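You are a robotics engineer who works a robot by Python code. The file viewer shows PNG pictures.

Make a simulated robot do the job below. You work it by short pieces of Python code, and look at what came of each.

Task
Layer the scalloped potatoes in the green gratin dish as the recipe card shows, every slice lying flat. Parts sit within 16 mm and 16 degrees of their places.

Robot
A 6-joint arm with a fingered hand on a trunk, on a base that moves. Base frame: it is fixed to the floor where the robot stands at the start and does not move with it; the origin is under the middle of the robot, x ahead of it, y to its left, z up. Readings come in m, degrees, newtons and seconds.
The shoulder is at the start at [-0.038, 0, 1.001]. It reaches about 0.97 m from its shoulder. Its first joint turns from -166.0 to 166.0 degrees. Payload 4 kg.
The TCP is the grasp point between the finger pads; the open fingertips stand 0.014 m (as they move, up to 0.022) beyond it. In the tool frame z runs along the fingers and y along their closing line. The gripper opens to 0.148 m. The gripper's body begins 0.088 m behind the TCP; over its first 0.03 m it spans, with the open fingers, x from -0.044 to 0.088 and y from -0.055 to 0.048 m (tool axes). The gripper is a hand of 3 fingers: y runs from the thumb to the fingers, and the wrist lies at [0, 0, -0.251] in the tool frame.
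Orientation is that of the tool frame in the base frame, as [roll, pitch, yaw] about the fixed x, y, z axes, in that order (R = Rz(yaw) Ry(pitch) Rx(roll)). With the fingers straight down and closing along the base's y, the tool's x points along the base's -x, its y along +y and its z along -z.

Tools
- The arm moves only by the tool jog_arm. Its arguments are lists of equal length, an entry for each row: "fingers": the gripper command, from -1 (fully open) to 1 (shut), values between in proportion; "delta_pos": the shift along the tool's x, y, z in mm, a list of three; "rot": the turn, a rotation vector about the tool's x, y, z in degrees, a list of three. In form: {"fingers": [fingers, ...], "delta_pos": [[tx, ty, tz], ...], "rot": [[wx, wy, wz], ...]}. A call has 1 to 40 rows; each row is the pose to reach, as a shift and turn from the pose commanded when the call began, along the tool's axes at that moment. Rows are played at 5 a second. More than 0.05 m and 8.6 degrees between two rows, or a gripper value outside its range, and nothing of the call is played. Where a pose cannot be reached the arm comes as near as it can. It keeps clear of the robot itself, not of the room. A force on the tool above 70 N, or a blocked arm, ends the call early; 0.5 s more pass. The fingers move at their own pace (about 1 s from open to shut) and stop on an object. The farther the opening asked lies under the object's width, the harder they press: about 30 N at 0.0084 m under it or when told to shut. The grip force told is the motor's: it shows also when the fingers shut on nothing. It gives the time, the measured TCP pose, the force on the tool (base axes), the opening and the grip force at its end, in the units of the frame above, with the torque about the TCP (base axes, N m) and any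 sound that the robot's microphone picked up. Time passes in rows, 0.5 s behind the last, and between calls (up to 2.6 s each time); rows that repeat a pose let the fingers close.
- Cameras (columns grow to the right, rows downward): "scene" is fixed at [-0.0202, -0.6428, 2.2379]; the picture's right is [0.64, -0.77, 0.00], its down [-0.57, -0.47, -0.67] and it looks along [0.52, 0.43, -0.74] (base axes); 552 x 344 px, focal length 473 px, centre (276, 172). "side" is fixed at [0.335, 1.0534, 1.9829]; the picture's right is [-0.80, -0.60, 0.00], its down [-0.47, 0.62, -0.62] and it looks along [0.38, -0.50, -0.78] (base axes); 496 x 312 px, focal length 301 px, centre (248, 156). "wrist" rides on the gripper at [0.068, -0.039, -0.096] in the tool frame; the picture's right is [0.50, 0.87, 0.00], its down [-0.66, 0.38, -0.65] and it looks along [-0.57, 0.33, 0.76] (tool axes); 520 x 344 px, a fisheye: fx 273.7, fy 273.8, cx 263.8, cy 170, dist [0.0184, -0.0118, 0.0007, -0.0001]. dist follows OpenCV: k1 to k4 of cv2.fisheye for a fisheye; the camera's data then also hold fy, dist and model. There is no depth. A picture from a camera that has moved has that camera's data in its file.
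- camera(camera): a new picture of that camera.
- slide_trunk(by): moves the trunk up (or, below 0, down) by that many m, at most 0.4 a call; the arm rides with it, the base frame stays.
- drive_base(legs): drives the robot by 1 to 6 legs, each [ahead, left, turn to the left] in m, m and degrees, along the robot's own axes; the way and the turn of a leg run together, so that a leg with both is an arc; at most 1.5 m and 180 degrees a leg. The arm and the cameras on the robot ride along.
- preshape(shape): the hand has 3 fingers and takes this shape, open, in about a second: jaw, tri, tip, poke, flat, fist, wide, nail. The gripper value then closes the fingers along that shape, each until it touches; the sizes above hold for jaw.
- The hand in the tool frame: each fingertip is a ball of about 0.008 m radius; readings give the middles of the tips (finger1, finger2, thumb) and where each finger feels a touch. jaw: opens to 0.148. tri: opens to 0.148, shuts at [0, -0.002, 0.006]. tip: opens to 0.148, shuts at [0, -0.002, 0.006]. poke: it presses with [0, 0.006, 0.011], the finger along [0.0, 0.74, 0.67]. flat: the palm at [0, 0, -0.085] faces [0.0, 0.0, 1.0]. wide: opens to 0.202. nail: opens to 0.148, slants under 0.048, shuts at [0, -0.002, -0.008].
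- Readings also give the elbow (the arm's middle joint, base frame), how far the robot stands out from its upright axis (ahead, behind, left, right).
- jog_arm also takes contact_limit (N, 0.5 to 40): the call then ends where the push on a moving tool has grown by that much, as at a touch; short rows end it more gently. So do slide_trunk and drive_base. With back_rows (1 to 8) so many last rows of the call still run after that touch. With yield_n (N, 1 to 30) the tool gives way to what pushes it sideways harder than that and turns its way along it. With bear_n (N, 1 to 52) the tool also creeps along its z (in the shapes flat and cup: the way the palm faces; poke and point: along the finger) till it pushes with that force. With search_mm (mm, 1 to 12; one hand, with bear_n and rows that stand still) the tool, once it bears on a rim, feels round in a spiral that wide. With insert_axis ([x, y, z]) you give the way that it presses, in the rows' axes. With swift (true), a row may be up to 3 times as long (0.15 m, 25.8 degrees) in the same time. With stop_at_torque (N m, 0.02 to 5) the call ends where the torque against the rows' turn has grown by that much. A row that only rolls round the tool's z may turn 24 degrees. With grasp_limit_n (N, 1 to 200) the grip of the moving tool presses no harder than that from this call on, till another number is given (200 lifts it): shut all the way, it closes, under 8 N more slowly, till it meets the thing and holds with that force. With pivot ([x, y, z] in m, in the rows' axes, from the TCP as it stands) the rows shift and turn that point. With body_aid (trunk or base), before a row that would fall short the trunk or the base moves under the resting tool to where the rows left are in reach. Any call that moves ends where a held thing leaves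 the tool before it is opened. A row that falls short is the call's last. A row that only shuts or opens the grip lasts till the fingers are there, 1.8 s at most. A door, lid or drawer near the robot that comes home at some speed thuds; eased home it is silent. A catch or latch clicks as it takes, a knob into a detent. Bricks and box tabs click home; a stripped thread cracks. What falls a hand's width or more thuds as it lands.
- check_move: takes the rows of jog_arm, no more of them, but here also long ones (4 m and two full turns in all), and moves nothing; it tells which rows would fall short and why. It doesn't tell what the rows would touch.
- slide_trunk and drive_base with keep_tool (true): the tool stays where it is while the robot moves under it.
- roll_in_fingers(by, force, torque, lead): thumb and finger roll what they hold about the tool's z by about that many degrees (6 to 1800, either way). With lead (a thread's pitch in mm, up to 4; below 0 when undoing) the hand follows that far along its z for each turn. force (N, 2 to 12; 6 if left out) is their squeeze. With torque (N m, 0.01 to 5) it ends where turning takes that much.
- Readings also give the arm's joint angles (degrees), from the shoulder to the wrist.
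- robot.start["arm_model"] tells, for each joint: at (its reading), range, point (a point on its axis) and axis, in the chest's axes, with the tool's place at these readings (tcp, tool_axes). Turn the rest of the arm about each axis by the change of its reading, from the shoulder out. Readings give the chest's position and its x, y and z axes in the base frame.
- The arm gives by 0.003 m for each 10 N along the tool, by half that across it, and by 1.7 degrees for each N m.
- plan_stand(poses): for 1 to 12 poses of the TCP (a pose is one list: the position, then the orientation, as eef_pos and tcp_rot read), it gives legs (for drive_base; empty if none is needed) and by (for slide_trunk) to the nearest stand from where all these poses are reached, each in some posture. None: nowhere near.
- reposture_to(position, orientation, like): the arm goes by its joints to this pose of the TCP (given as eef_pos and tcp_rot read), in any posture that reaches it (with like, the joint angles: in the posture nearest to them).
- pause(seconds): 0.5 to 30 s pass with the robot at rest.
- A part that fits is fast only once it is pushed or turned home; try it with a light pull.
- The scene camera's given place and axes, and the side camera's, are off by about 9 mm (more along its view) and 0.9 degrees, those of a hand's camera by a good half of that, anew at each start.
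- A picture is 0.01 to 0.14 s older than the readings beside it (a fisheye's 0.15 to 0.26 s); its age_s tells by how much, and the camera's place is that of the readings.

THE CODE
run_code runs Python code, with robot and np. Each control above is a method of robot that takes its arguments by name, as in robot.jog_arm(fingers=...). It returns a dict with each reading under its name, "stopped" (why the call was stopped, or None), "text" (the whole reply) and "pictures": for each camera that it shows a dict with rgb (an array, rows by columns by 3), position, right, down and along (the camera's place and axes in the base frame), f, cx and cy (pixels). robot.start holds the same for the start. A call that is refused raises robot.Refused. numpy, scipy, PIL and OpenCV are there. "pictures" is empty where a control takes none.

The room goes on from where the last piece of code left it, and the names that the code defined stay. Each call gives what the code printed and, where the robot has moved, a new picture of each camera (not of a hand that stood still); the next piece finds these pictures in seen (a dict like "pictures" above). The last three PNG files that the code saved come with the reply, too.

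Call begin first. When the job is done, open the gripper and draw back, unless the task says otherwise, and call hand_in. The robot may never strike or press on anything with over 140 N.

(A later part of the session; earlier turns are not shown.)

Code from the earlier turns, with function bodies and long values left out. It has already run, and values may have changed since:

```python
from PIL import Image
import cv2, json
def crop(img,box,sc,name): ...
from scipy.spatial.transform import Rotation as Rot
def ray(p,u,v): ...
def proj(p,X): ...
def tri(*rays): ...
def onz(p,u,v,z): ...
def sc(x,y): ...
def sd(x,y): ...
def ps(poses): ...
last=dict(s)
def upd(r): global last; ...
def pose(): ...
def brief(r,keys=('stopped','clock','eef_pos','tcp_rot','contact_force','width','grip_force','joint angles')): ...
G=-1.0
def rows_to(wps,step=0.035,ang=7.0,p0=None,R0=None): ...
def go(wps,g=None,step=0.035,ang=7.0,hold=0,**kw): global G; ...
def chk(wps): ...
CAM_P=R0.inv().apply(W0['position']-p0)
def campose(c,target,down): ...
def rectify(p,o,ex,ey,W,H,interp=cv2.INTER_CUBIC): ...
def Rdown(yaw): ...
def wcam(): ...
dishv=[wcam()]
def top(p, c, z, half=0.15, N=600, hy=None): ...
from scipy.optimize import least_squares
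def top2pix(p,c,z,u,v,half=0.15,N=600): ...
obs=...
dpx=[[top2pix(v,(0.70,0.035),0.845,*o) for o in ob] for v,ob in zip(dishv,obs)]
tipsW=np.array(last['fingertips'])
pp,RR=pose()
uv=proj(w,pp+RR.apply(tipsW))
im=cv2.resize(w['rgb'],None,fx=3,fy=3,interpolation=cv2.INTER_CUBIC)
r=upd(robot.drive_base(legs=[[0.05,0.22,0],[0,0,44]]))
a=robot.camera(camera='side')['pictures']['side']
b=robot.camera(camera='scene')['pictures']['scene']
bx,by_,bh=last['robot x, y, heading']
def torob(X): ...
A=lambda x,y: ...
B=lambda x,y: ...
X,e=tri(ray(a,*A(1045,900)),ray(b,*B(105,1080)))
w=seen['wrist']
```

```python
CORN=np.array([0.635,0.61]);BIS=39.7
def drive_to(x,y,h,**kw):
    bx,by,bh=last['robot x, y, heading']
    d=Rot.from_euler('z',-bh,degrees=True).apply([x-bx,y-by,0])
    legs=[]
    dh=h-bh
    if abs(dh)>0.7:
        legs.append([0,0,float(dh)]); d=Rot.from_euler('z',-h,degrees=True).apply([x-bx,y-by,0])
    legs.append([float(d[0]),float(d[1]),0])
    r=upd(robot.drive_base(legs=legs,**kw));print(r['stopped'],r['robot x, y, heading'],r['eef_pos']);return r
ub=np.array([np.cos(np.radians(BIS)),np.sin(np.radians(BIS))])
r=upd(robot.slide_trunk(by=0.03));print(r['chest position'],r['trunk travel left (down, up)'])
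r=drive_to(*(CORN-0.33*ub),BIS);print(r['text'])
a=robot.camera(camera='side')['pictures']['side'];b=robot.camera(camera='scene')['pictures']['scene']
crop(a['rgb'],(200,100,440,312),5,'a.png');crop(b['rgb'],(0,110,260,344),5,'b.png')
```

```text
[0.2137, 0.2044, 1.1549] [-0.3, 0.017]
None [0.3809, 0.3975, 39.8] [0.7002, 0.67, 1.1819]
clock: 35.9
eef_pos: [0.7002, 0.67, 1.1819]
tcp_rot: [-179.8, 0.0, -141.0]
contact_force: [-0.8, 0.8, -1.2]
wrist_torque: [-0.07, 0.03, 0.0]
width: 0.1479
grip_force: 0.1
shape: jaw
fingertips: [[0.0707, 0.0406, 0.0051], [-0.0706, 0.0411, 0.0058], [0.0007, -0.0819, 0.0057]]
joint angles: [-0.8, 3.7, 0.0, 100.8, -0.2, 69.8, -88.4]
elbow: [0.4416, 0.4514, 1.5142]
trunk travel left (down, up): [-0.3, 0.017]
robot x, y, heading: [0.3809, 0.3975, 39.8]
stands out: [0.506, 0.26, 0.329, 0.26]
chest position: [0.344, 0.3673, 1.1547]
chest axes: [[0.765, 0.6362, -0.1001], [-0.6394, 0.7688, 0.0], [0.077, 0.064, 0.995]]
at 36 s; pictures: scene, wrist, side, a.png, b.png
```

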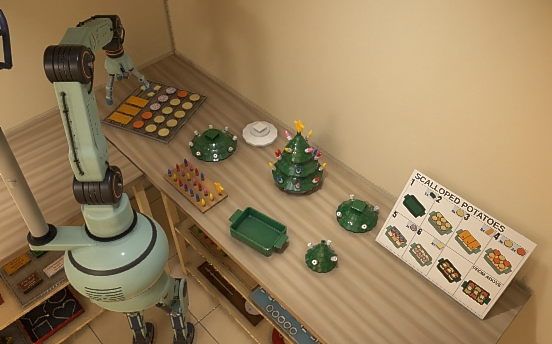

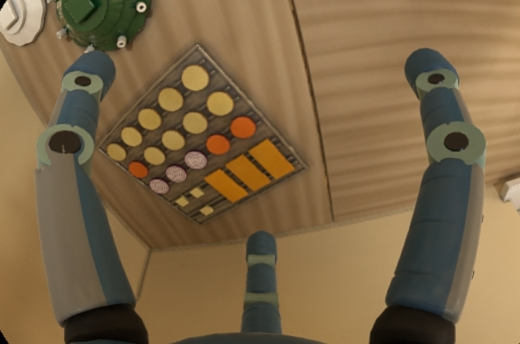

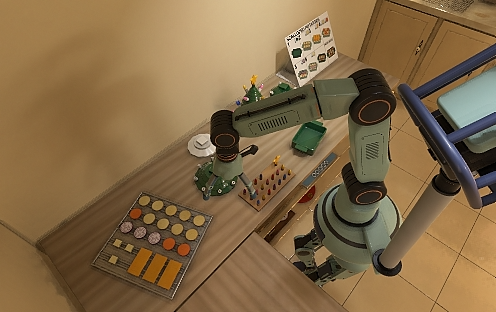

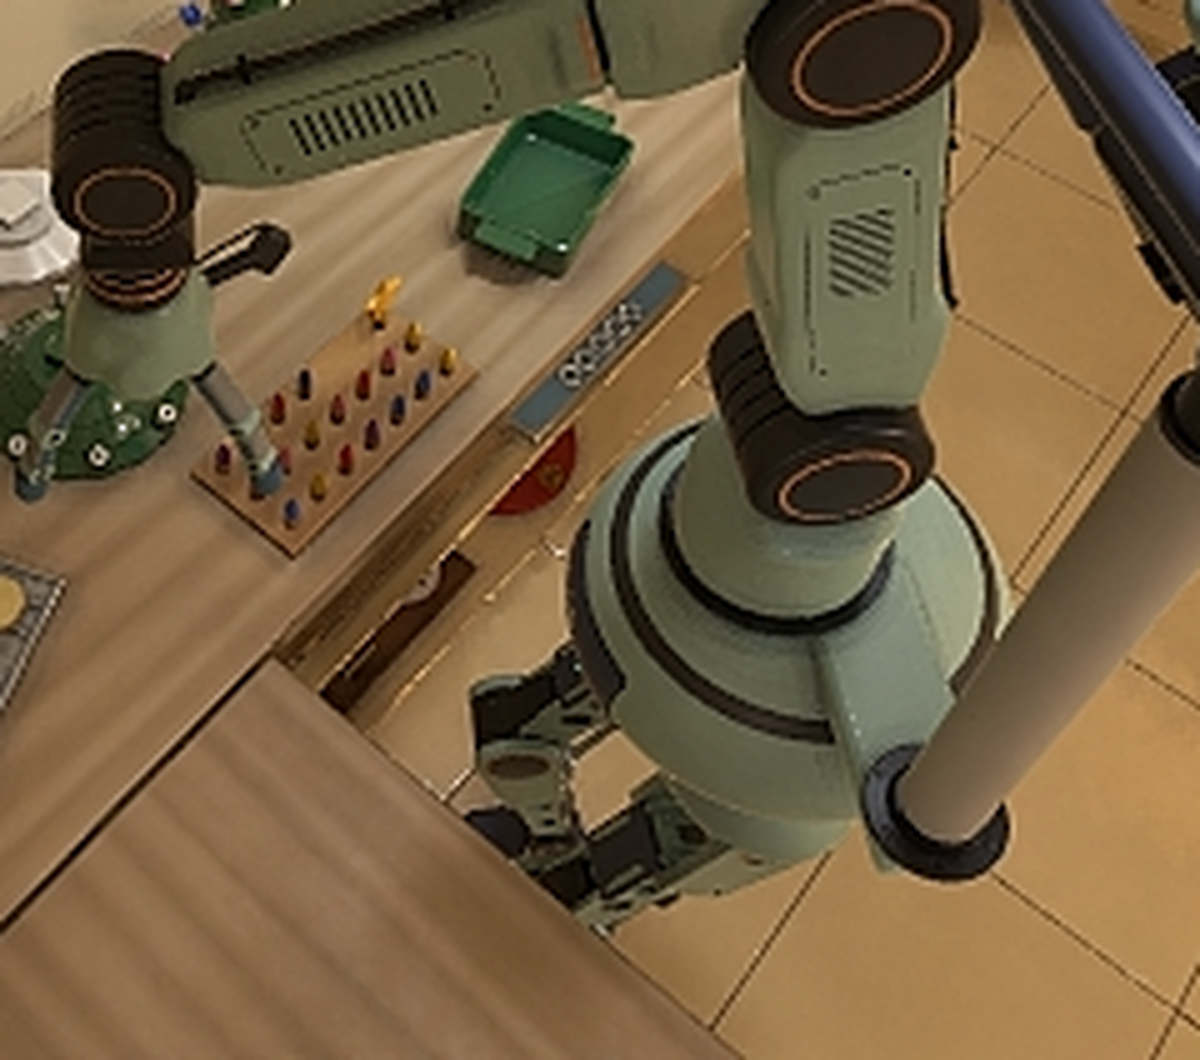

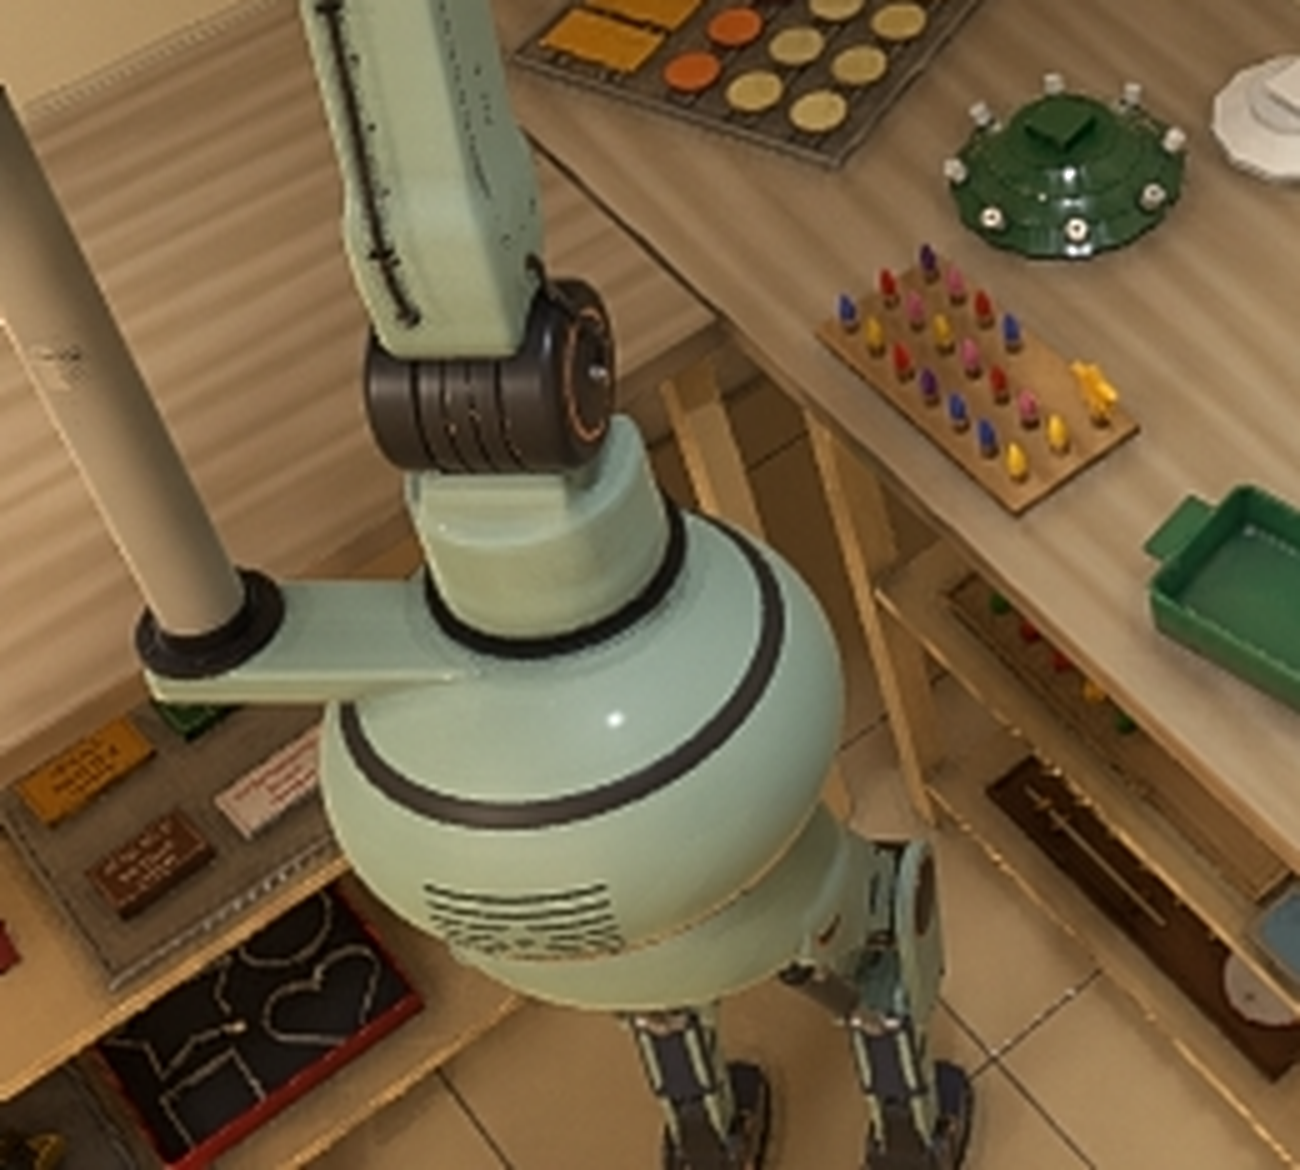

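```python
rackv=[wcam()]
def look(c,t,dn,store=None):
    p,R=campose(np.array(c,float),t,dn)
    tx=chk([(p,R)])
    if 'every row' not in tx: print('NO',c,tx);return
    r=go([(p,R)],hold=2,step=0.04,ang=8);upd(robot.pause(seconds=0.5))
    v=wcam()
    if store is not None: store.append(v)
    print(r['stopped'],last['eef_pos'],last['tcp_rot'],last['joint angles'])
    return v
look([0.78,0.78,1.18],[0.98,0.92,0.81],[1,0.7,0],rackv)
look([0.70,0.86,1.10],[0.95,0.90,0.81],[1,0.0,0],rackv)
look([0.86,0.64,1.10],[0.93,0.92,0.81],[0.1,1,0],rackv)
look([0.76,0.74,1.02],[0.9,0.84,0.81],[1,0.7,0],rackv)
Image.fromarray(np.vstack([np.hstack([top(v,(0.93,0.89),0.812,0.25,750) for v in rackv[i:i+2]]) for i in (1,3)])).save('a.png')
```

```text
None [0.8344, 0.8138, 1.0778] [-176.7, -6.7, -175.4] [-2.3, 46.4, 0.0, 48.5, 1.1, 86.8, -53.0]
None [0.777, 0.8765, 1.0022] [173.3, -3.8, 150.5] [-8.5, 39.9, 0.0, 74.0, 5.2, 54.8, -14.9]
None [0.8814, 0.7215, 1.0115] [-174.8, 6.7, -125.1] [5.6, 34.0, 0.0, 83.5, -2.6, 48.8, -108.8]
None [0.8205, 0.785, 0.9232] [-180.0, -1.3, -175.1] [-1.2, 45.3, 0.0, 77.4, 0.7, 52.8, -54.4]
at 46 s; pictures: scene, wrist, side, a.png
```

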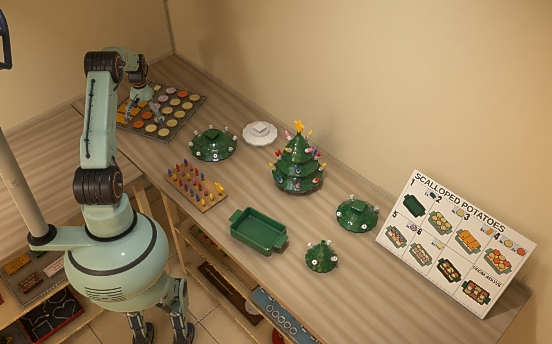

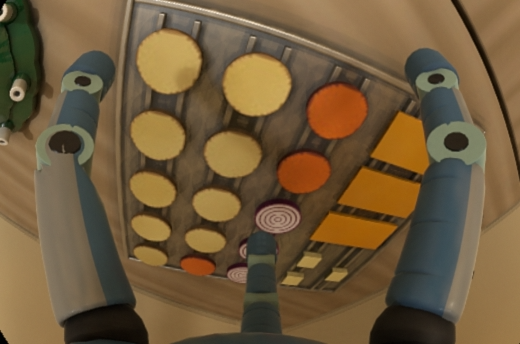

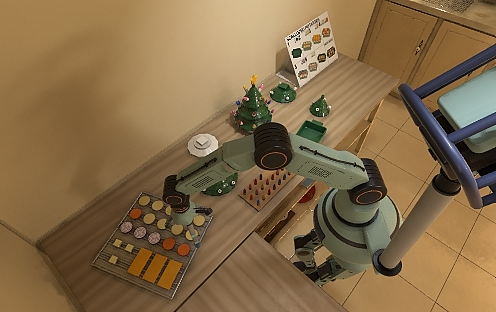

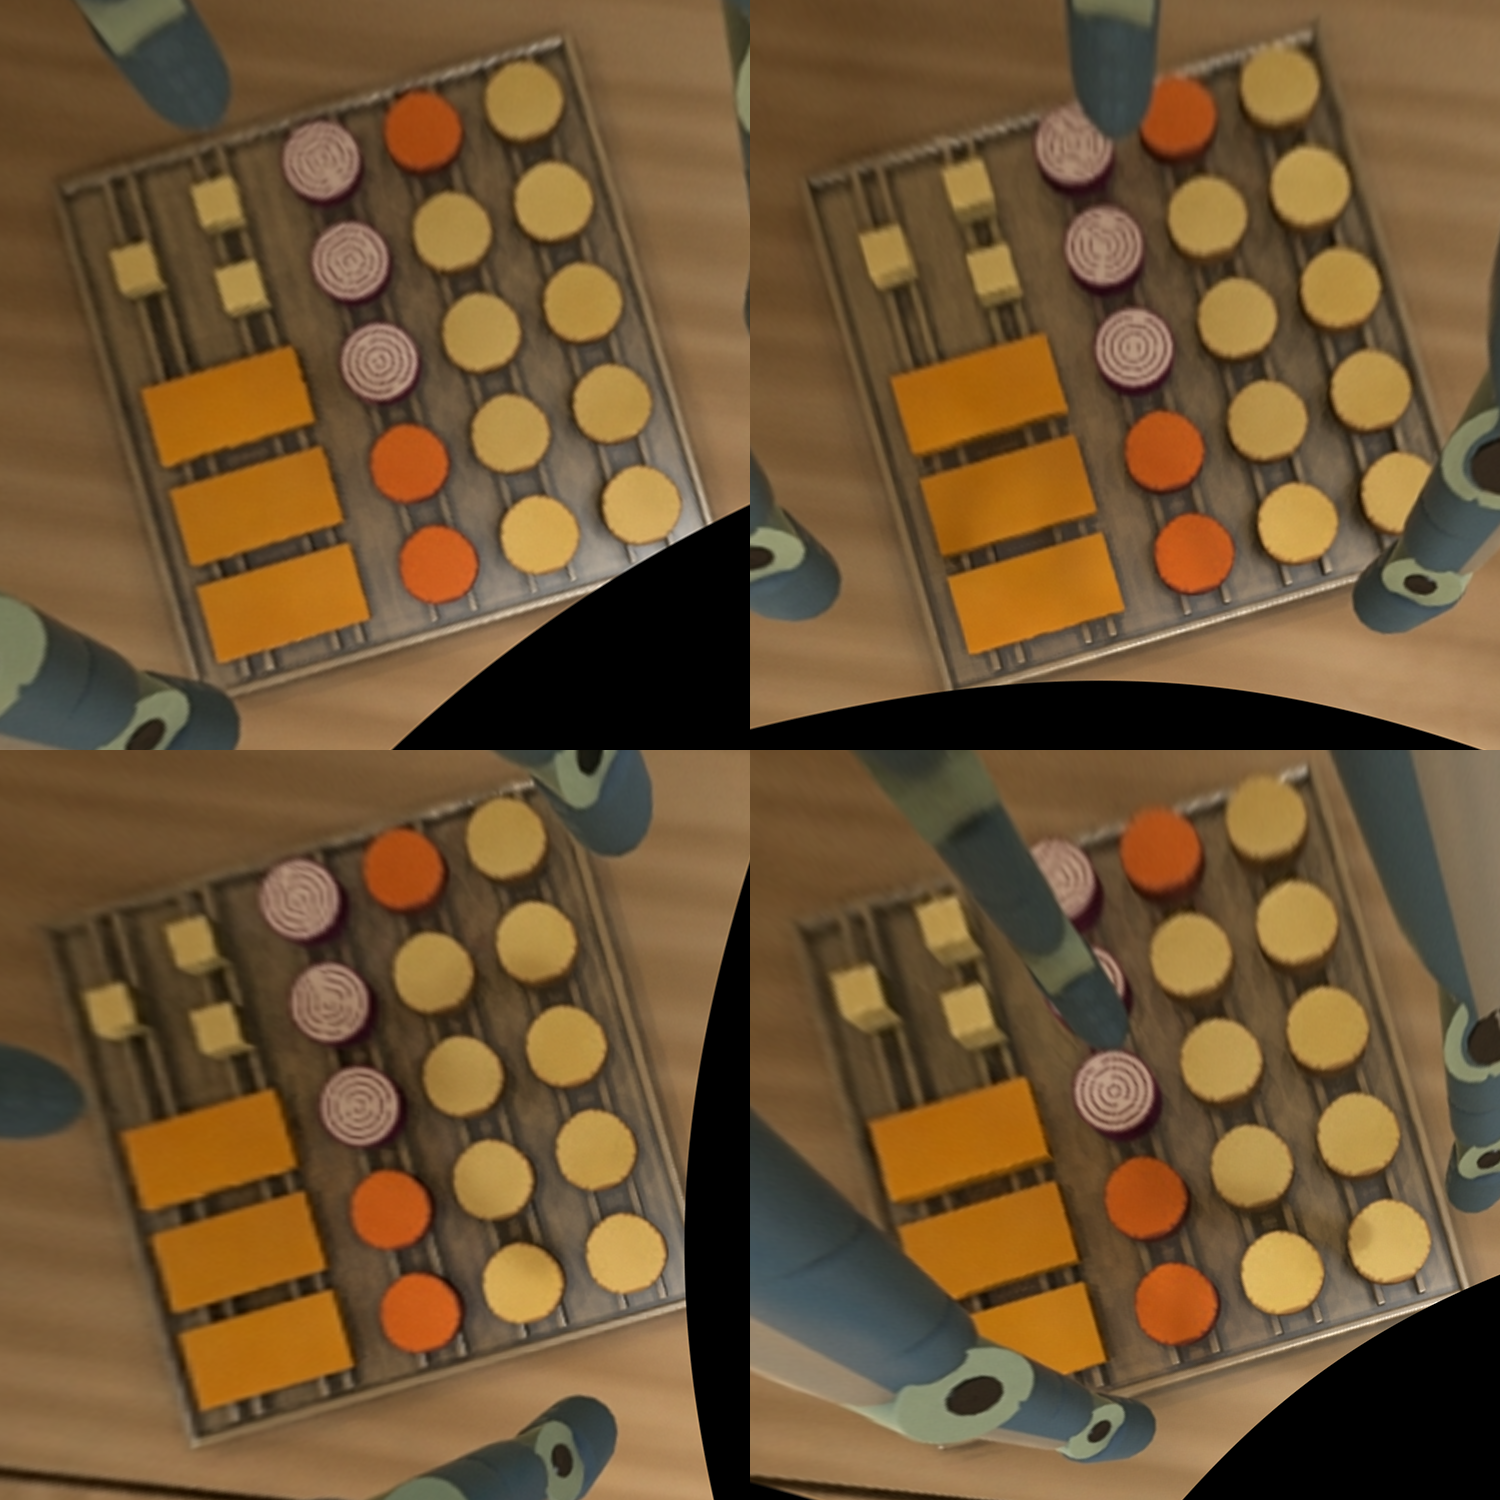

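```python
def view_at(p,R,store=None):
    tx=chk([(p,R)])
    if 'every row' not in tx: print('NO',p,tx);return
    r=go([(p,R)],hold=2,step=0.04,ang=8);upd(robot.pause(seconds=0.5))
    v=wcam()
    if store is not None: store.append(v)
    print(r['stopped'],last['eef_pos'],last['tcp_rot'],last['joint angles'])
    return v
view_at([0.86,0.80,0.95],Rdown(-120),rackv)
view_at([0.87,0.78,0.96],Rdown(-60),rackv)
view_at([0.88,0.80,0.93],Rdown(-150),rackv)
view_at([0.84,0.84,0.97],Rdown(150),rackv)
view_at([0.84,0.86,0.95],Rdown(90),rackv)
view_at([0.86,0.84,0.93],Rdown(55),rackv)
Image.fromarray(np.vstack([np.hstack([top(v,(0.93,0.89),0.822,0.25,500) for v in rackv[i:i+3]]) for i in (5,8)])).save('a.png')
```

```text
None [0.863, 0.7999, 0.9485] [180.0, -0.3, -120.2] [-0.2, 48.9, 0.0, 65.2, -0.2, 60.4, -109.8]
None [0.868, 0.7809, 0.9575] [180.0, -0.4, -59.9] [1.4, 46.9, 0.0, 67.7, -0.2, 59.9, -171.7]
None [0.879, 0.8006, 0.9321] [179.9, 0.0, -149.9] [0.9, 52.3, 0.0, 61.1, 0.3, 60.8, -81.2]
None [0.8411, 0.8403, 0.9713] [-180.0, -0.1, 149.6] [-4.1, 49.1, 0.0, 61.0, -0.3, 64.3, -15.8]
None [0.8382, 0.8591, 0.948] [-179.8, 0.1, 90.3] [-5.3, 53.2, 0.0, 56.7, -0.5, 64.6, 45.0]
None [0.8607, 0.839, 0.9301] [-179.9, -0.1, 55.0] [-2.8, 54.6, 0.0, 56.9, -0.2, 62.7, 77.6]
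at 62 s; pictures: scene, wrist, side, a.png
```

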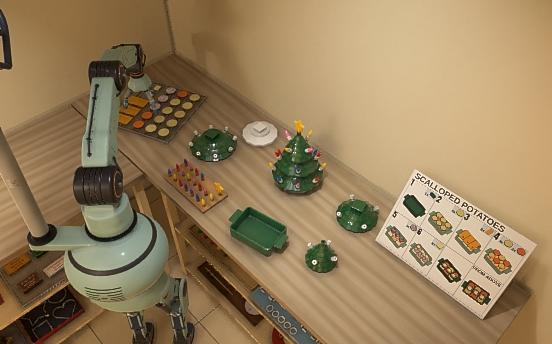

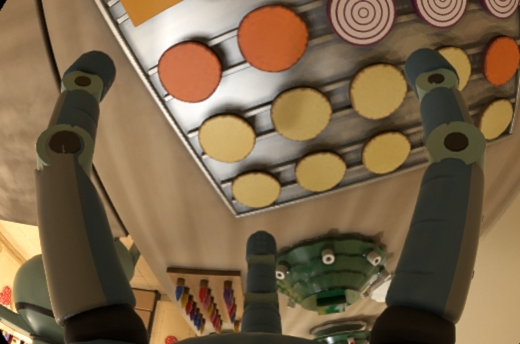

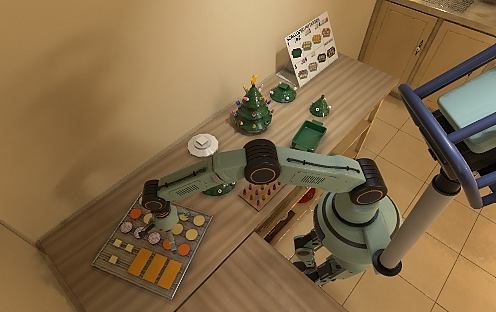

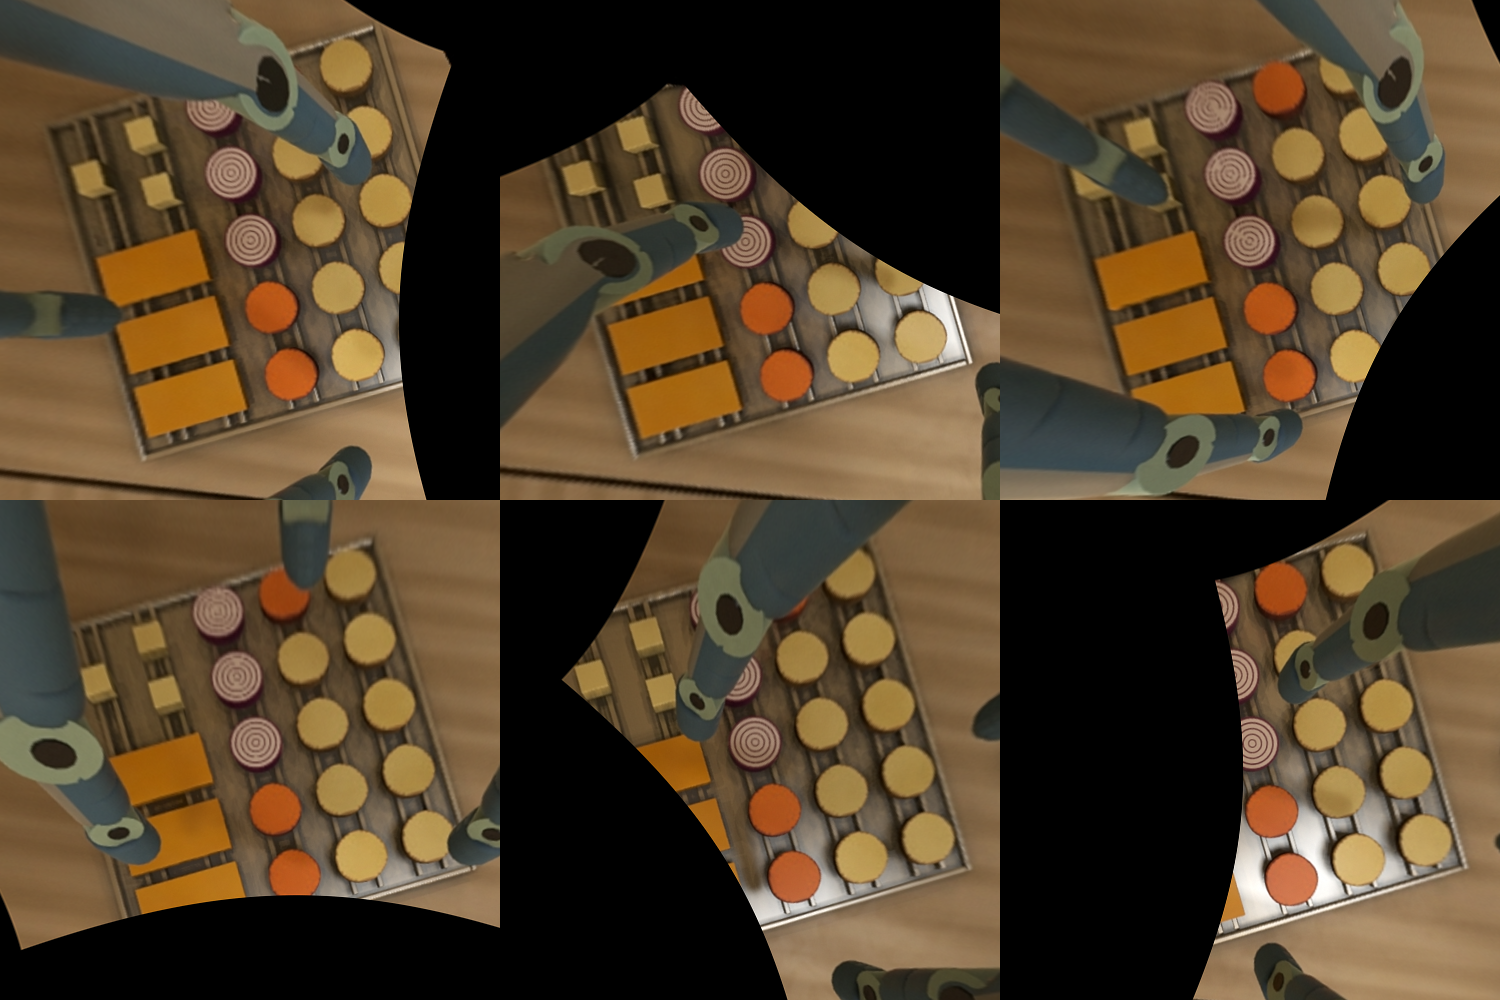

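```python
from scipy.ndimage import map_coordinates,gaussian_filter1d
def sample(p,X,ch=None):
    uv=proj(p,X.reshape(-1,3))-0.5
    im=p['rgb'].astype(float)
    out=np.stack([map_coordinates(im[...,c],[uv[:,1],uv[:,0]],order=1,cval=0) for c in range(3)],-1)
    return out.reshape(*X.shape[:-1],3)
def fit_disc(p,c,z,r0=0.0255,win=0.008,it=3,feat=lambda I:I[...,0]-0.5*I[...,2],freer=True):
    c=np.array(c[:2],float);th=np.radians(np.arange(0,360,5));r=r0
    for k in range(it):
        wn=win if k==0 else 0.004
        rr=np.arange(r-wn,r+wn,0.0003)
        X=np.stack([c[0]+np.outer(np.cos(th),rr),c[1]+np.outer(np.sin(th),rr),np.full((len(th),len(rr)),z)],-1)
        g=gaussian_filter1d(feat(sample(p,X)),2,axis=1,order=1,mode='nearest')
        i=np.argmin(g,1);P=X[np.arange(len(th)),i,:2];ok=(g.min(1)<-1.0)&(i>0)&(i<len(rr)-1)
        if ok.sum()<15: return None
        f=lambda q:np.linalg.norm(P[ok]-q[:2],axis=1)-(q[2] if freer else r0)
        q=least_squares(f,[*c,r],loss='cauchy',f_scale=0.0005,x_scale=0.001).x
        c=q[:2]; r=q[2] if freer else r0
        inl=(np.abs(f(q))<0.0009).sum()/len(th)
    return c,r,inl
ur=np.array([np.cos(np.radians(16.2)),np.sin(np.radians(16.2))]);vr=np.array([-ur[1],ur[0]])
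c00=np.array([0.93+0.25-0.337,0.89+0.25-0.425])
DISC={(i,j):c00+i*0.069*vr+j*0.069*ur for i in range(3) for j in range(5)}
OB=[]
for k,v in enumerate(rackv):
    for key,c in DISC.items():
        if key[0]==2 and key[1]>=2: continue
        f=fit_disc(v,c,0.822,win=0.011)
        if f and f[2]>0.8 and 0.023<f[1]<0.028: OB.append((k,key,proj(v,[*f[0],0.822])[0],f[1]))
print(len(OB),np.bincount([o[0] for o in OB]))
def corr(p,x):
    M=np.stack([p['right'],p['down'],p['along']],1)
    U,_,Vt=np.linalg.svd(M);M=U@Vt
    q=dict(p);M2=M@Rot.from_rotvec(x[3:6]).as_matrix()
    q['position']=p['position']+M@x[:3];q['right'],q['down'],q['along']=M2.T;return q
keys=sorted({o[1] for o in OB})
def res(x):
    vs=[corr(v,x) for v in rackv];out=[]
    for k,key,uv,_ in OB:
        i=keys.index(key);out+=list(proj(vs[k],[*x[7+2*i:9+2*i],x[6]])[0]-uv)
    vs=[corr(v,x) for v in dishv]
    for i in range(4):
        for j in range(4): out+=list(proj(vs[i],[*x[-9:-1][2*j:2*j+2],x[-1]])[0]-dpx[i][j])
    return np.r_[out,x[:3]/0.005*0.3,x[3:6]/0.01*0.3]
x0=np.r_[np.zeros(6),0.822,np.ravel([DISC[k] for k in keys]),0.7209,0.164,0.6618,0.1579,0.7449,-0.0601,0.6858,-0.0663,0.858]
sol=least_squares(res,x0,loss='soft_l1',f_scale=0.5,x_scale=0.001);x=sol.x
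print(x[:3]*1000,np.degrees(x[3:6]),x[6],np.std(res(x0)),np.std(res(x)));print(x[-9:])
print(np.sqrt(np.diag(np.linalg.inv(sol.jac.T@sol.jac)))[:7]*1000*0.5)
for i,k in enumerate(keys): print(k,x[7+2*i:9+2*i])
XC=x[:6].copy()
w=corr(dishv[-1],XC);uv=proj(w,pp+RR.apply(tipsW))
im=cv2.resize(w['rgb'],None,fx=2,fy=2,interpolation=cv2.INTER_CUBIC)
for (u,v),t in zip(uv,tipsW):
    d=np.linalg.norm(t-CAM_P);cv2.circle(im,(int(u*2),int(v*2)),int(2*273.7*0.008/d),(255,0,0),1)
Image.fromarray(im).save('a.png')
```

```text
104 [12 12  9 12 11  7  5  7  9 10 10]
[0.8709 3.8217 1.2509] [-0.4596  0.3354 -0.0335] 0.8389464438374169 2.1695247733962595 0.4489641320623958
[ 0.7251  0.167   0.6663  0.1605  0.749  -0.055   0.6906 -0.0614  0.8628]
[0.2417 0.5702 0.6018 0.9753 0.9219 1.5353 0.7953]
(0, 0) [0.8438 0.7221]
(0, 1) [0.9065 0.7405]
(0, 2) [0.9692 0.759 ]
(0, 3) [1.0324 0.7772]
(0, 4) [1.095 0.796]
(1, 0) [0.8253 0.7848]
(1, 1) [0.8879 0.8033]
(1, 2) [0.9507 0.8218]
(1, 3) [1.0137 0.8403]
(1, 4) [1.0764 0.8591]
(2, 0) [0.8069 0.8477]
(2, 1) [0.8696 0.866 ]
at 62 s; pictures: a.png
```

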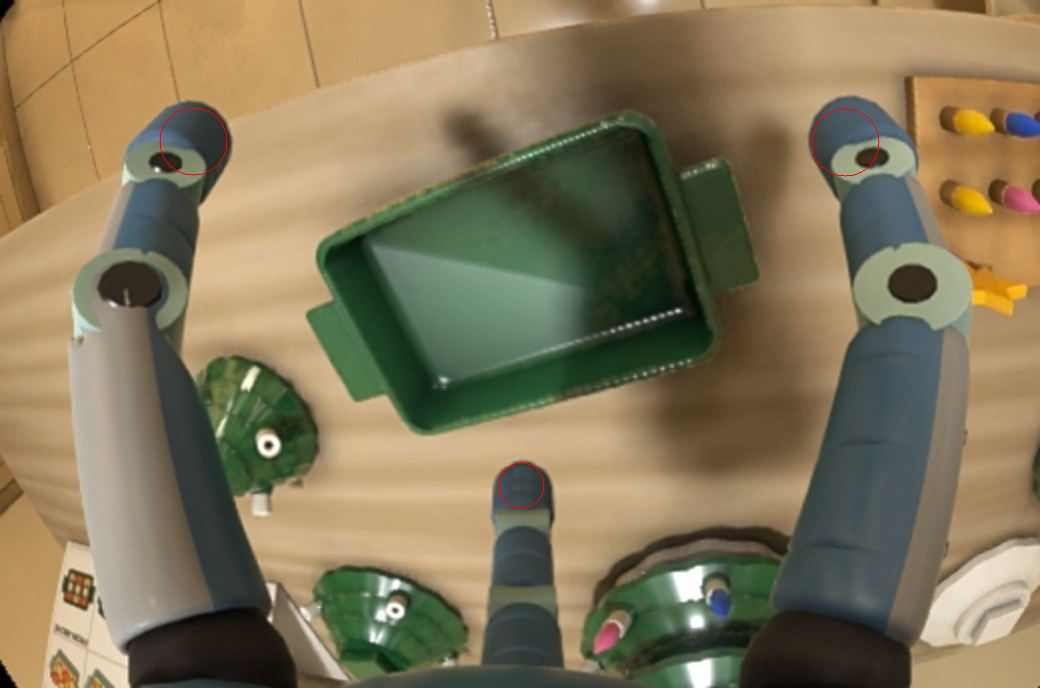

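```python
rackv=[corr(v,XC) for v in rackv];dishv=[corr(v,XC) for v in dishv]
def wcam():
    return corr(robot.camera(camera='wrist')['pictures']['wrist'],XC)
P0=np.array([x[7+2*i:9+2*i] for i in range(len(keys))]);K=np.array(keys)
Am=np.c_[np.ones(len(K)),K];co=np.linalg.lstsq(Am,P0,rcond=None)[0];print(co,np.abs(Am@co-P0).max())
c00=co[0];ur=co[2]/np.linalg.norm(co[2]);vr=np.array([-ur[1],ur[0]]);print(np.degrees(np.arctan2(ur[1],ur[0])),np.linalg.norm(co[1]),np.linalg.norm(co[2]))
DISC={(i,j):co[0]+i*co[1]+j*co[2] for i in range(3) for j in range(5)}
for key in [(0,0),(1,1),(2,0),(2,1)]:
    print(key,[np.round(f[1]*2000,1) for f in [fit_disc(v,DISC[key],0.839,r0=0.024) for v in rackv] if f and f[2]>0.8])
def otop(p,c,z,yaw,hx,hy,ppm=2000):
    u=np.array([np.cos(np.radians(yaw)),np.sin(np.radians(yaw)),0]);v=np.array([-u[1],u[0],0])
    return rectify(p,np.array([c[0],c[1],z])+hx*u+hy*v,-2*hy*v,-2*hx*u,int(round(2*hy*ppm)),int(round(2*hx*ppm)))
RY=np.degrees(np.arctan2(ur[1],ur[0]));RC=DISC[(2,2)]
Image.fromarray(np.vstack([np.hstack([otop(rackv[i],RC,0.839,RY,0.2,0.2) for i in ii]) for ii in ((1,2),(6,10))])).save('a.png')
```

```text
[[ 0.8438  0.722 ]
 [-0.0185  0.0628]
 [ 0.0628  0.0185]] 0.0003015566990604013
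16.425815120900566 0.06549532354491171 0.06546335659778894
(0, 0) [np.float64(48.1), np.float64(47.7), np.float64(48.3), np.float64(48.2), np.float64(47.1), np.float64(47.6), np.float64(47.9), np.float64(47.8)]
(1, 1) [np.float64(47.9), np.float64(48.1), np.float64(48.2), np.float64(48.6), np.float64(48.0), np.float64(48.3), np.float64(48.1), np.float64(48.1), np.float64(48.0), np.float64(48.1), np.float64(47.8)]
(2, 0) [np.float64(47.3), np.float64(47.3), np.float64(47.6), np.float64(47.8), np.float64(47.6), np.float64(47.7), np.float64(47.7), np.float64(47.7), np.float64(46.8), np.float64(46.5)]
(2, 1) [np.float64(47.2), np.float64(47.5), np.float64(47.6), np.float64(47.9), np.float64(47.4), np.float64(47.5), np.float64(47.8), np.float64(47.5), np.float64(47.5), np.float64(47.3), np.float64(46.8)]
at 62 s; pictures: a.png
```

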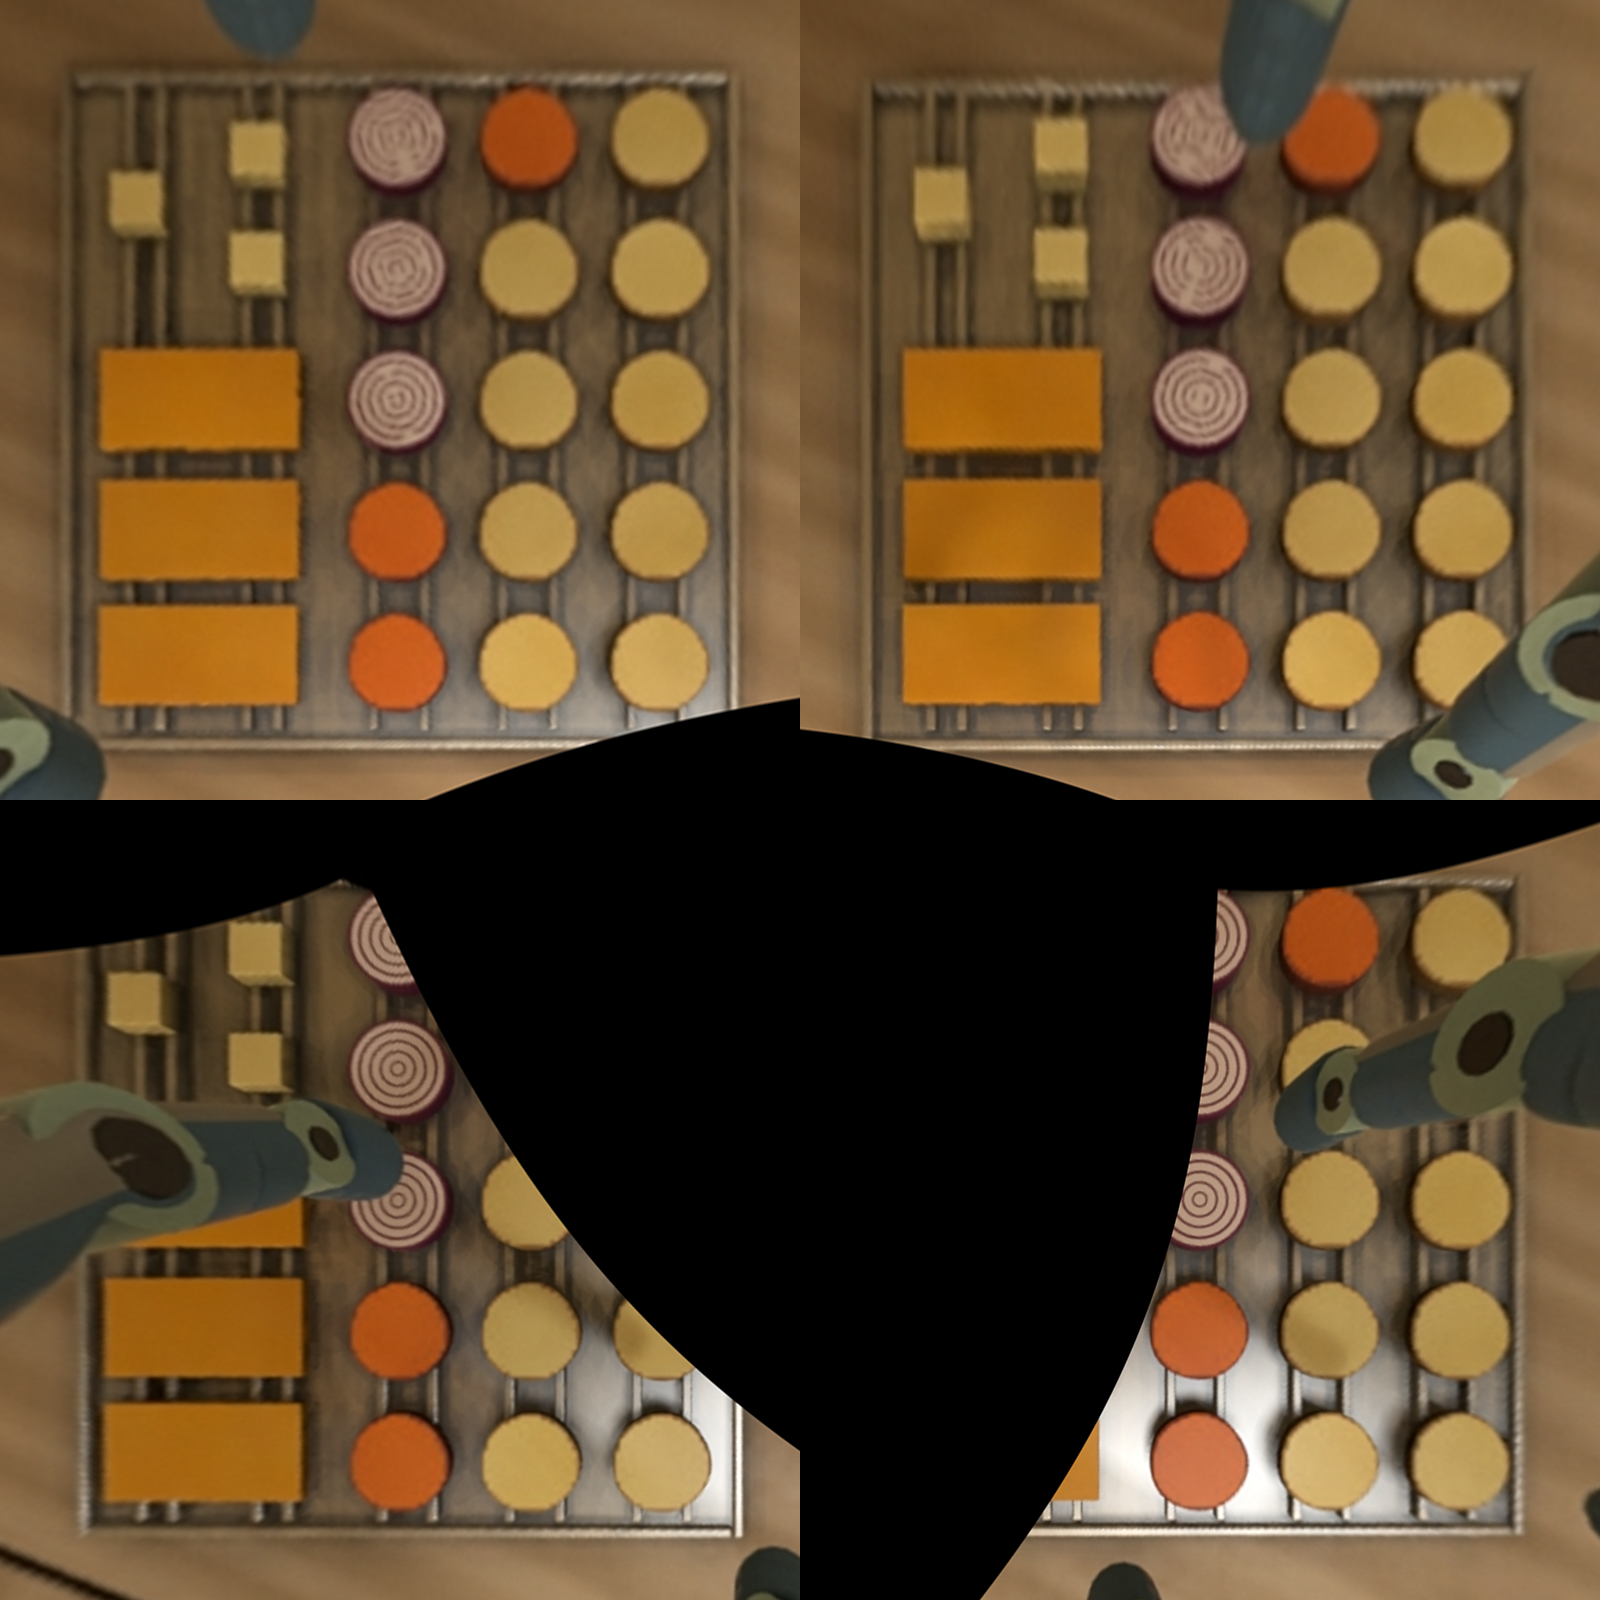

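```python
r=go([([0.80,0.76,1.02],Rdown(120)),([0.75,0.72,1.05],Rdown(-170))],step=0.04,ang=8)
def grip(g,n=5,**kw):
    global G;G=g
    return upd(robot.jog_arm(fingers=[float(g)]*n,delta_pos=[[0,0,0]]*n,rot=[[0,0,0]]*n,**kw))
ims=[]
for sh in ('jaw','tri','tip','nail'):
    upd(robot.preshape(shape=sh));print(sh)
    for g in (0,0.2,0.35,0.5,0.65,0.8):
        r=grip(g,2);print(g,r['width'],r['fingertips'])
        if g in (0.35,0.65): ims.append(r['pictures']['wrist']['rgb'])
Image.fromarray(np.vstack([np.hstack(ims[i:i+2]) for i in (0,2,4,6)])).save('a.png')
```

```text
jaw
0 0.0729 [[0.0378, 0.0216, 0.0054], [-0.0381, 0.0223, 0.0056], [0.0002, -0.0441, 0.0064]]
0.2 0.0588 [[0.0317, 0.0194, 0.0066], [-0.0314, 0.0186, 0.0055], [0.0002, -0.0384, 0.0058]]
0.35 0.0479 [[0.027, 0.0153, 0.0058], [-0.0266, 0.0159, 0.006], [-0.0001, -0.0315, 0.0053]]
Traceback (most recent call last):
  File "code19", line 11, in <module>
    if g in (0.35,0.65): ims.append(r['pictures']['wrist']['rgb'])
                                    ~~~~~~~~~~~~~^^^^^^^^^
KeyError: 'wrist'
at 71 s; pictures: scene, wrist, side
```

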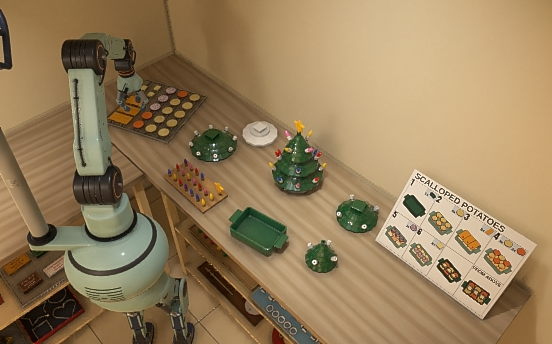

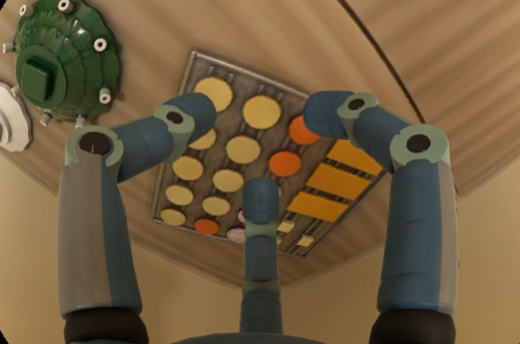

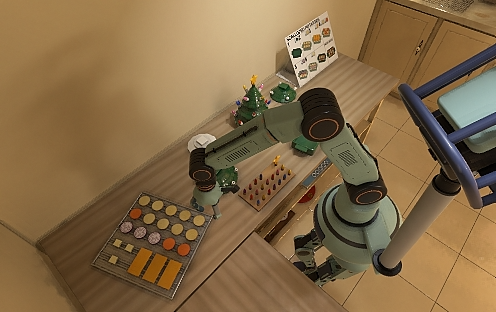

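```python
ims=[]
for sh in ('tri','tip','nail'):
    upd(robot.preshape(shape=sh));print(sh)
    for g in (0,0.2,0.35,0.5,0.65,0.8):
        r=grip(g,3);print(g,r['width'],r['fingertips'])
        if g in (0.35,0.65): ims.append(wcam()['rgb'])
Image.fromarray(np.vstack([np.hstack(ims[i:i+2]) for i in (0,2,4)])).save('a.png')
```

```text
tri
0 0.0741 [[0.0393, 0.0232, 0.0058], [-0.0384, 0.0227, 0.0055], [-0.0005, -0.0453, 0.0065]]
0.2 0.0599 [[0.0319, 0.0181, 0.0068], [-0.0318, 0.019, 0.0056], [0.0004, -0.0385, 0.0058]]
0.35 0.049 [[0.0281, 0.0159, 0.0058], [-0.0268, 0.0163, 0.0063], [-0.0005, -0.0308, 0.0056]]
0.5 0.0374 [[0.0222, 0.0131, 0.0055], [-0.0228, 0.0125, 0.0064], [-0.0001, -0.026, 0.0056]]
0.65 0.0259 [[0.0169, 0.0102, 0.0054], [-0.0175, 0.0099, 0.0062], [0.001, -0.0213, 0.0058]]
0.8 0.015 [[0.0121, 0.0068, 0.0065], [-0.0132, 0.0069, 0.0057], [0.0, -0.0148, 0.0064]]
tip
0 0.0733 [[0.0389, 0.0222, 0.0065], [-0.038, 0.0215, 0.006], [-0.0002, -0.045, 0.0063]]
0.2 0.059 [[0.0327, 0.0193, 0.0061], [-0.0326, 0.0177, 0.0052], [-0.0007, -0.0383, 0.0062]]
0.35 0.0482 [[0.0267, 0.0164, 0.0062], [-0.0272, 0.0159, 0.0056], [-0.0004, -0.0324, 0.0065]]
0.5 0.0374 [[0.023, 0.013, 0.0059], [-0.0219, 0.0128, 0.0051], [-0.0006, -0.0259, 0.0054]]
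0.65 0.0252 [[0.0164, 0.0097, 0.0066], [-0.0184, 0.0098, 0.0066], [0.0, -0.0204, 0.0062]]
0.8 0.0142 [[0.0124, 0.0067, 0.0063], [-0.0131, 0.0065, 0.0051], [0.0005, -0.0145, 0.0055]]
nail
0 0.0724 [[0.0387, 0.0221, 0.0064], [-0.039, 0.0211, 0.0061], [-0.0001, -0.0446, 0.0066]]
0.2 0.0578 [[0.0297, 0.0165, -0.0023], [-0.0299, 0.0163, -0.0022], [0.0005, -0.0348, -0.0016]]
0.35 0.0483 [[0.028, 0.0159, -0.0078], [-0.027, 0.0165, -0.0089], [-0.0003, -0.0316, -0.0078]]
0.5 0.0367 [[0.0223, 0.0125, -0.0087], [-0.0225, 0.014, -0.0082], [-0.0006, -0.0258, -0.0084]]
0.65 0.0248 [[0.0179, 0.0104, -0.0071], [-0.018, 0.0104, -0.0084], [-0.0004, -0.0213, -0.0077]]
0.8 0.0144 [[0.0127, 0.0073, -0.0077], [-0.0128, 0.0081, -0.0083], [-0.0004, -0.0149, -0.0076]]
at 100 s; pictures: scene, wrist, side, a.png
```

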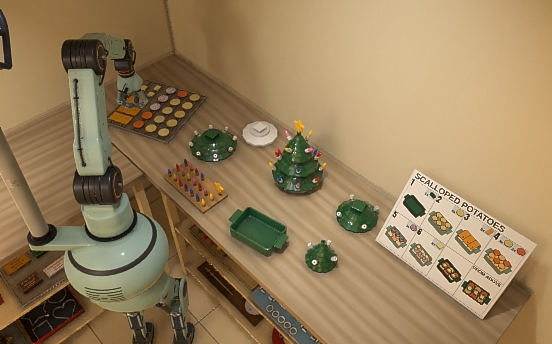

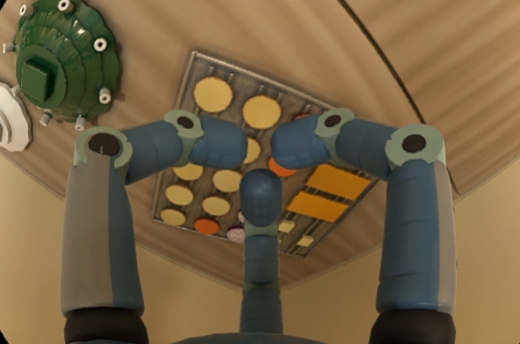

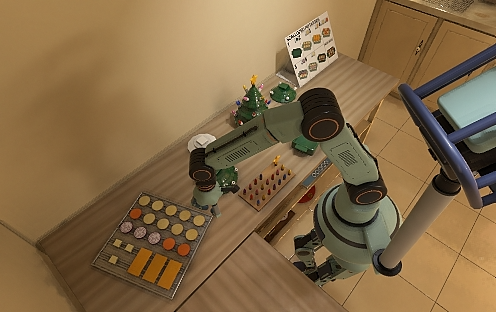

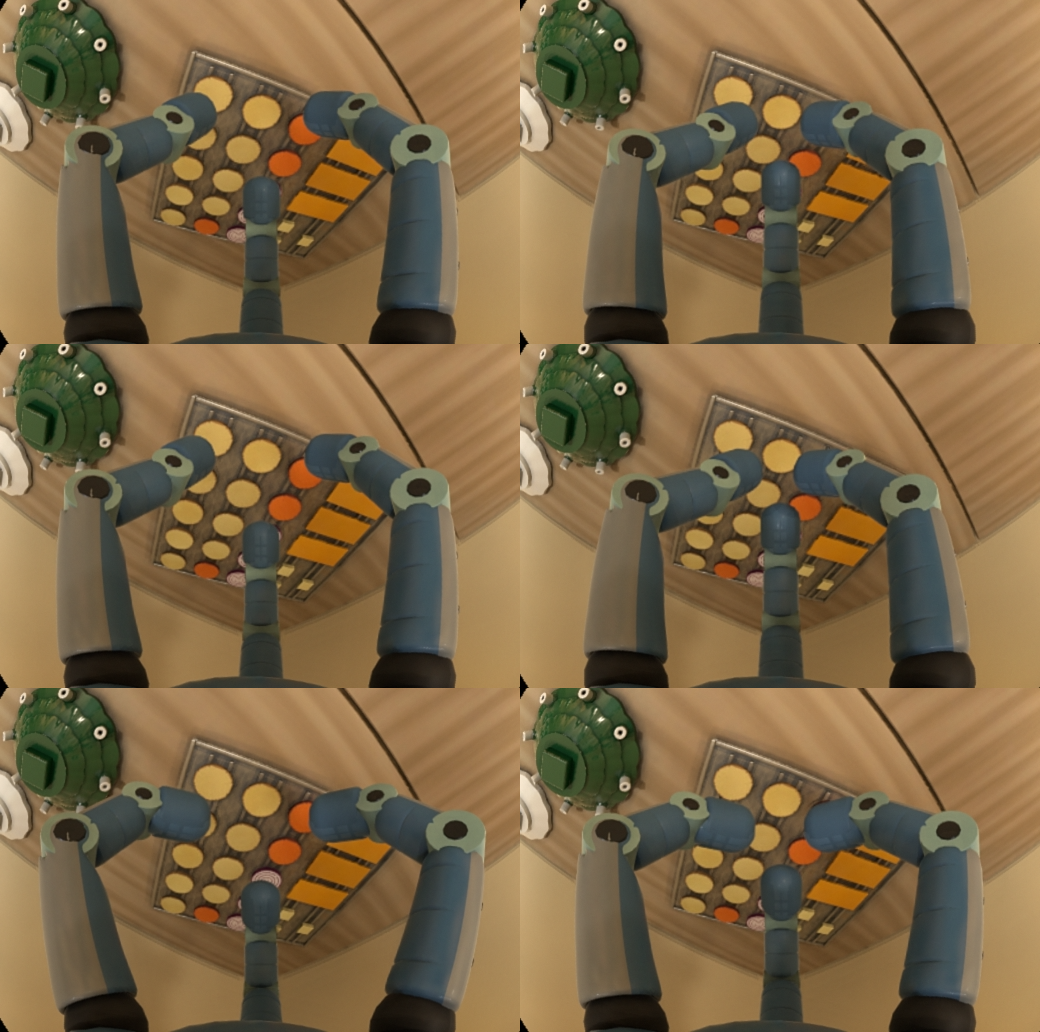

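```python
def toolcam(w):
    p,R=pose();q=dict(w);Ri=R.inv()
    q['position']=Ri.apply(w['position']-p)
    for k in('right','down','along'):q[k]=Ri.apply(w[k])
    return q
def grid(im,ppm,x0,y0,sx=1,sy=1,stepmm=10):
    im=im.copy();H,W=im.shape[:2];s_=ppm/1000
    for i in range(0,int(W/s_)+1,stepmm):
        cv2.line(im,(int(i*s_),0),(int(i*s_),H),(255,255,255),1) if (x0+sx*i)%50==0 else [cv2.circle(im,(int(i*s_),int(j*s_)),1,(255,255,0),-1) for j in range(0,int(H/s_)+1,stepmm)]
        if (x0+sx*i)%20==0: cv2.putText(im,str(x0+sx*i),(int(i*s_)-8,12),0,0.4,(255,0,0),1)
    for j in range(0,int(H/s_)+1,stepmm):
        if (y0+sy*j)%20==0: cv2.putText(im,str(y0+sy*j),(0,int(j*s_)+4),0,0.4,(255,0,0),1)
    return im
ims=[]
upd(robot.preshape(shape='tri'))
for g in (0.35,0.15):
    grip(g,4);tc=toolcam(wcam())
    for off in (0.0,0.009):
        ims.append(grid(rectify(tc,np.array([off,0,-0.09]),np.array([0,-0.1,0]),np.array([0,0,0.11]),500,550),5000,0,-90))
Image.fromarray(np.vstack([np.hstack(ims[:2]),np.hstack(ims[2:])])).save('a.png')
HC=x[-9:-1].reshape(4,2);DC=HC.mean(0);dv=(HC[0]+HC[1]-HC[2]-HC[3])/2;DY=np.degrees(np.arctan2(dv[1],dv[0]))-90;print(DC,DY,np.linalg.norm(dv))
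Image.fromarray(np.vstack([np.hstack([grid(otop(dishv[i],DC,z,DY,0.08,0.12,3000),3000,120,80,-1,-1) for z in (0.868,0.822)]) for i in (1,2,3)])).save('b.png')
```

```text
[0.7077 0.0528] 6.20043706329767 0.22325904045889639
at 104 s; pictures: scene, wrist, side, a.png, b.png
```

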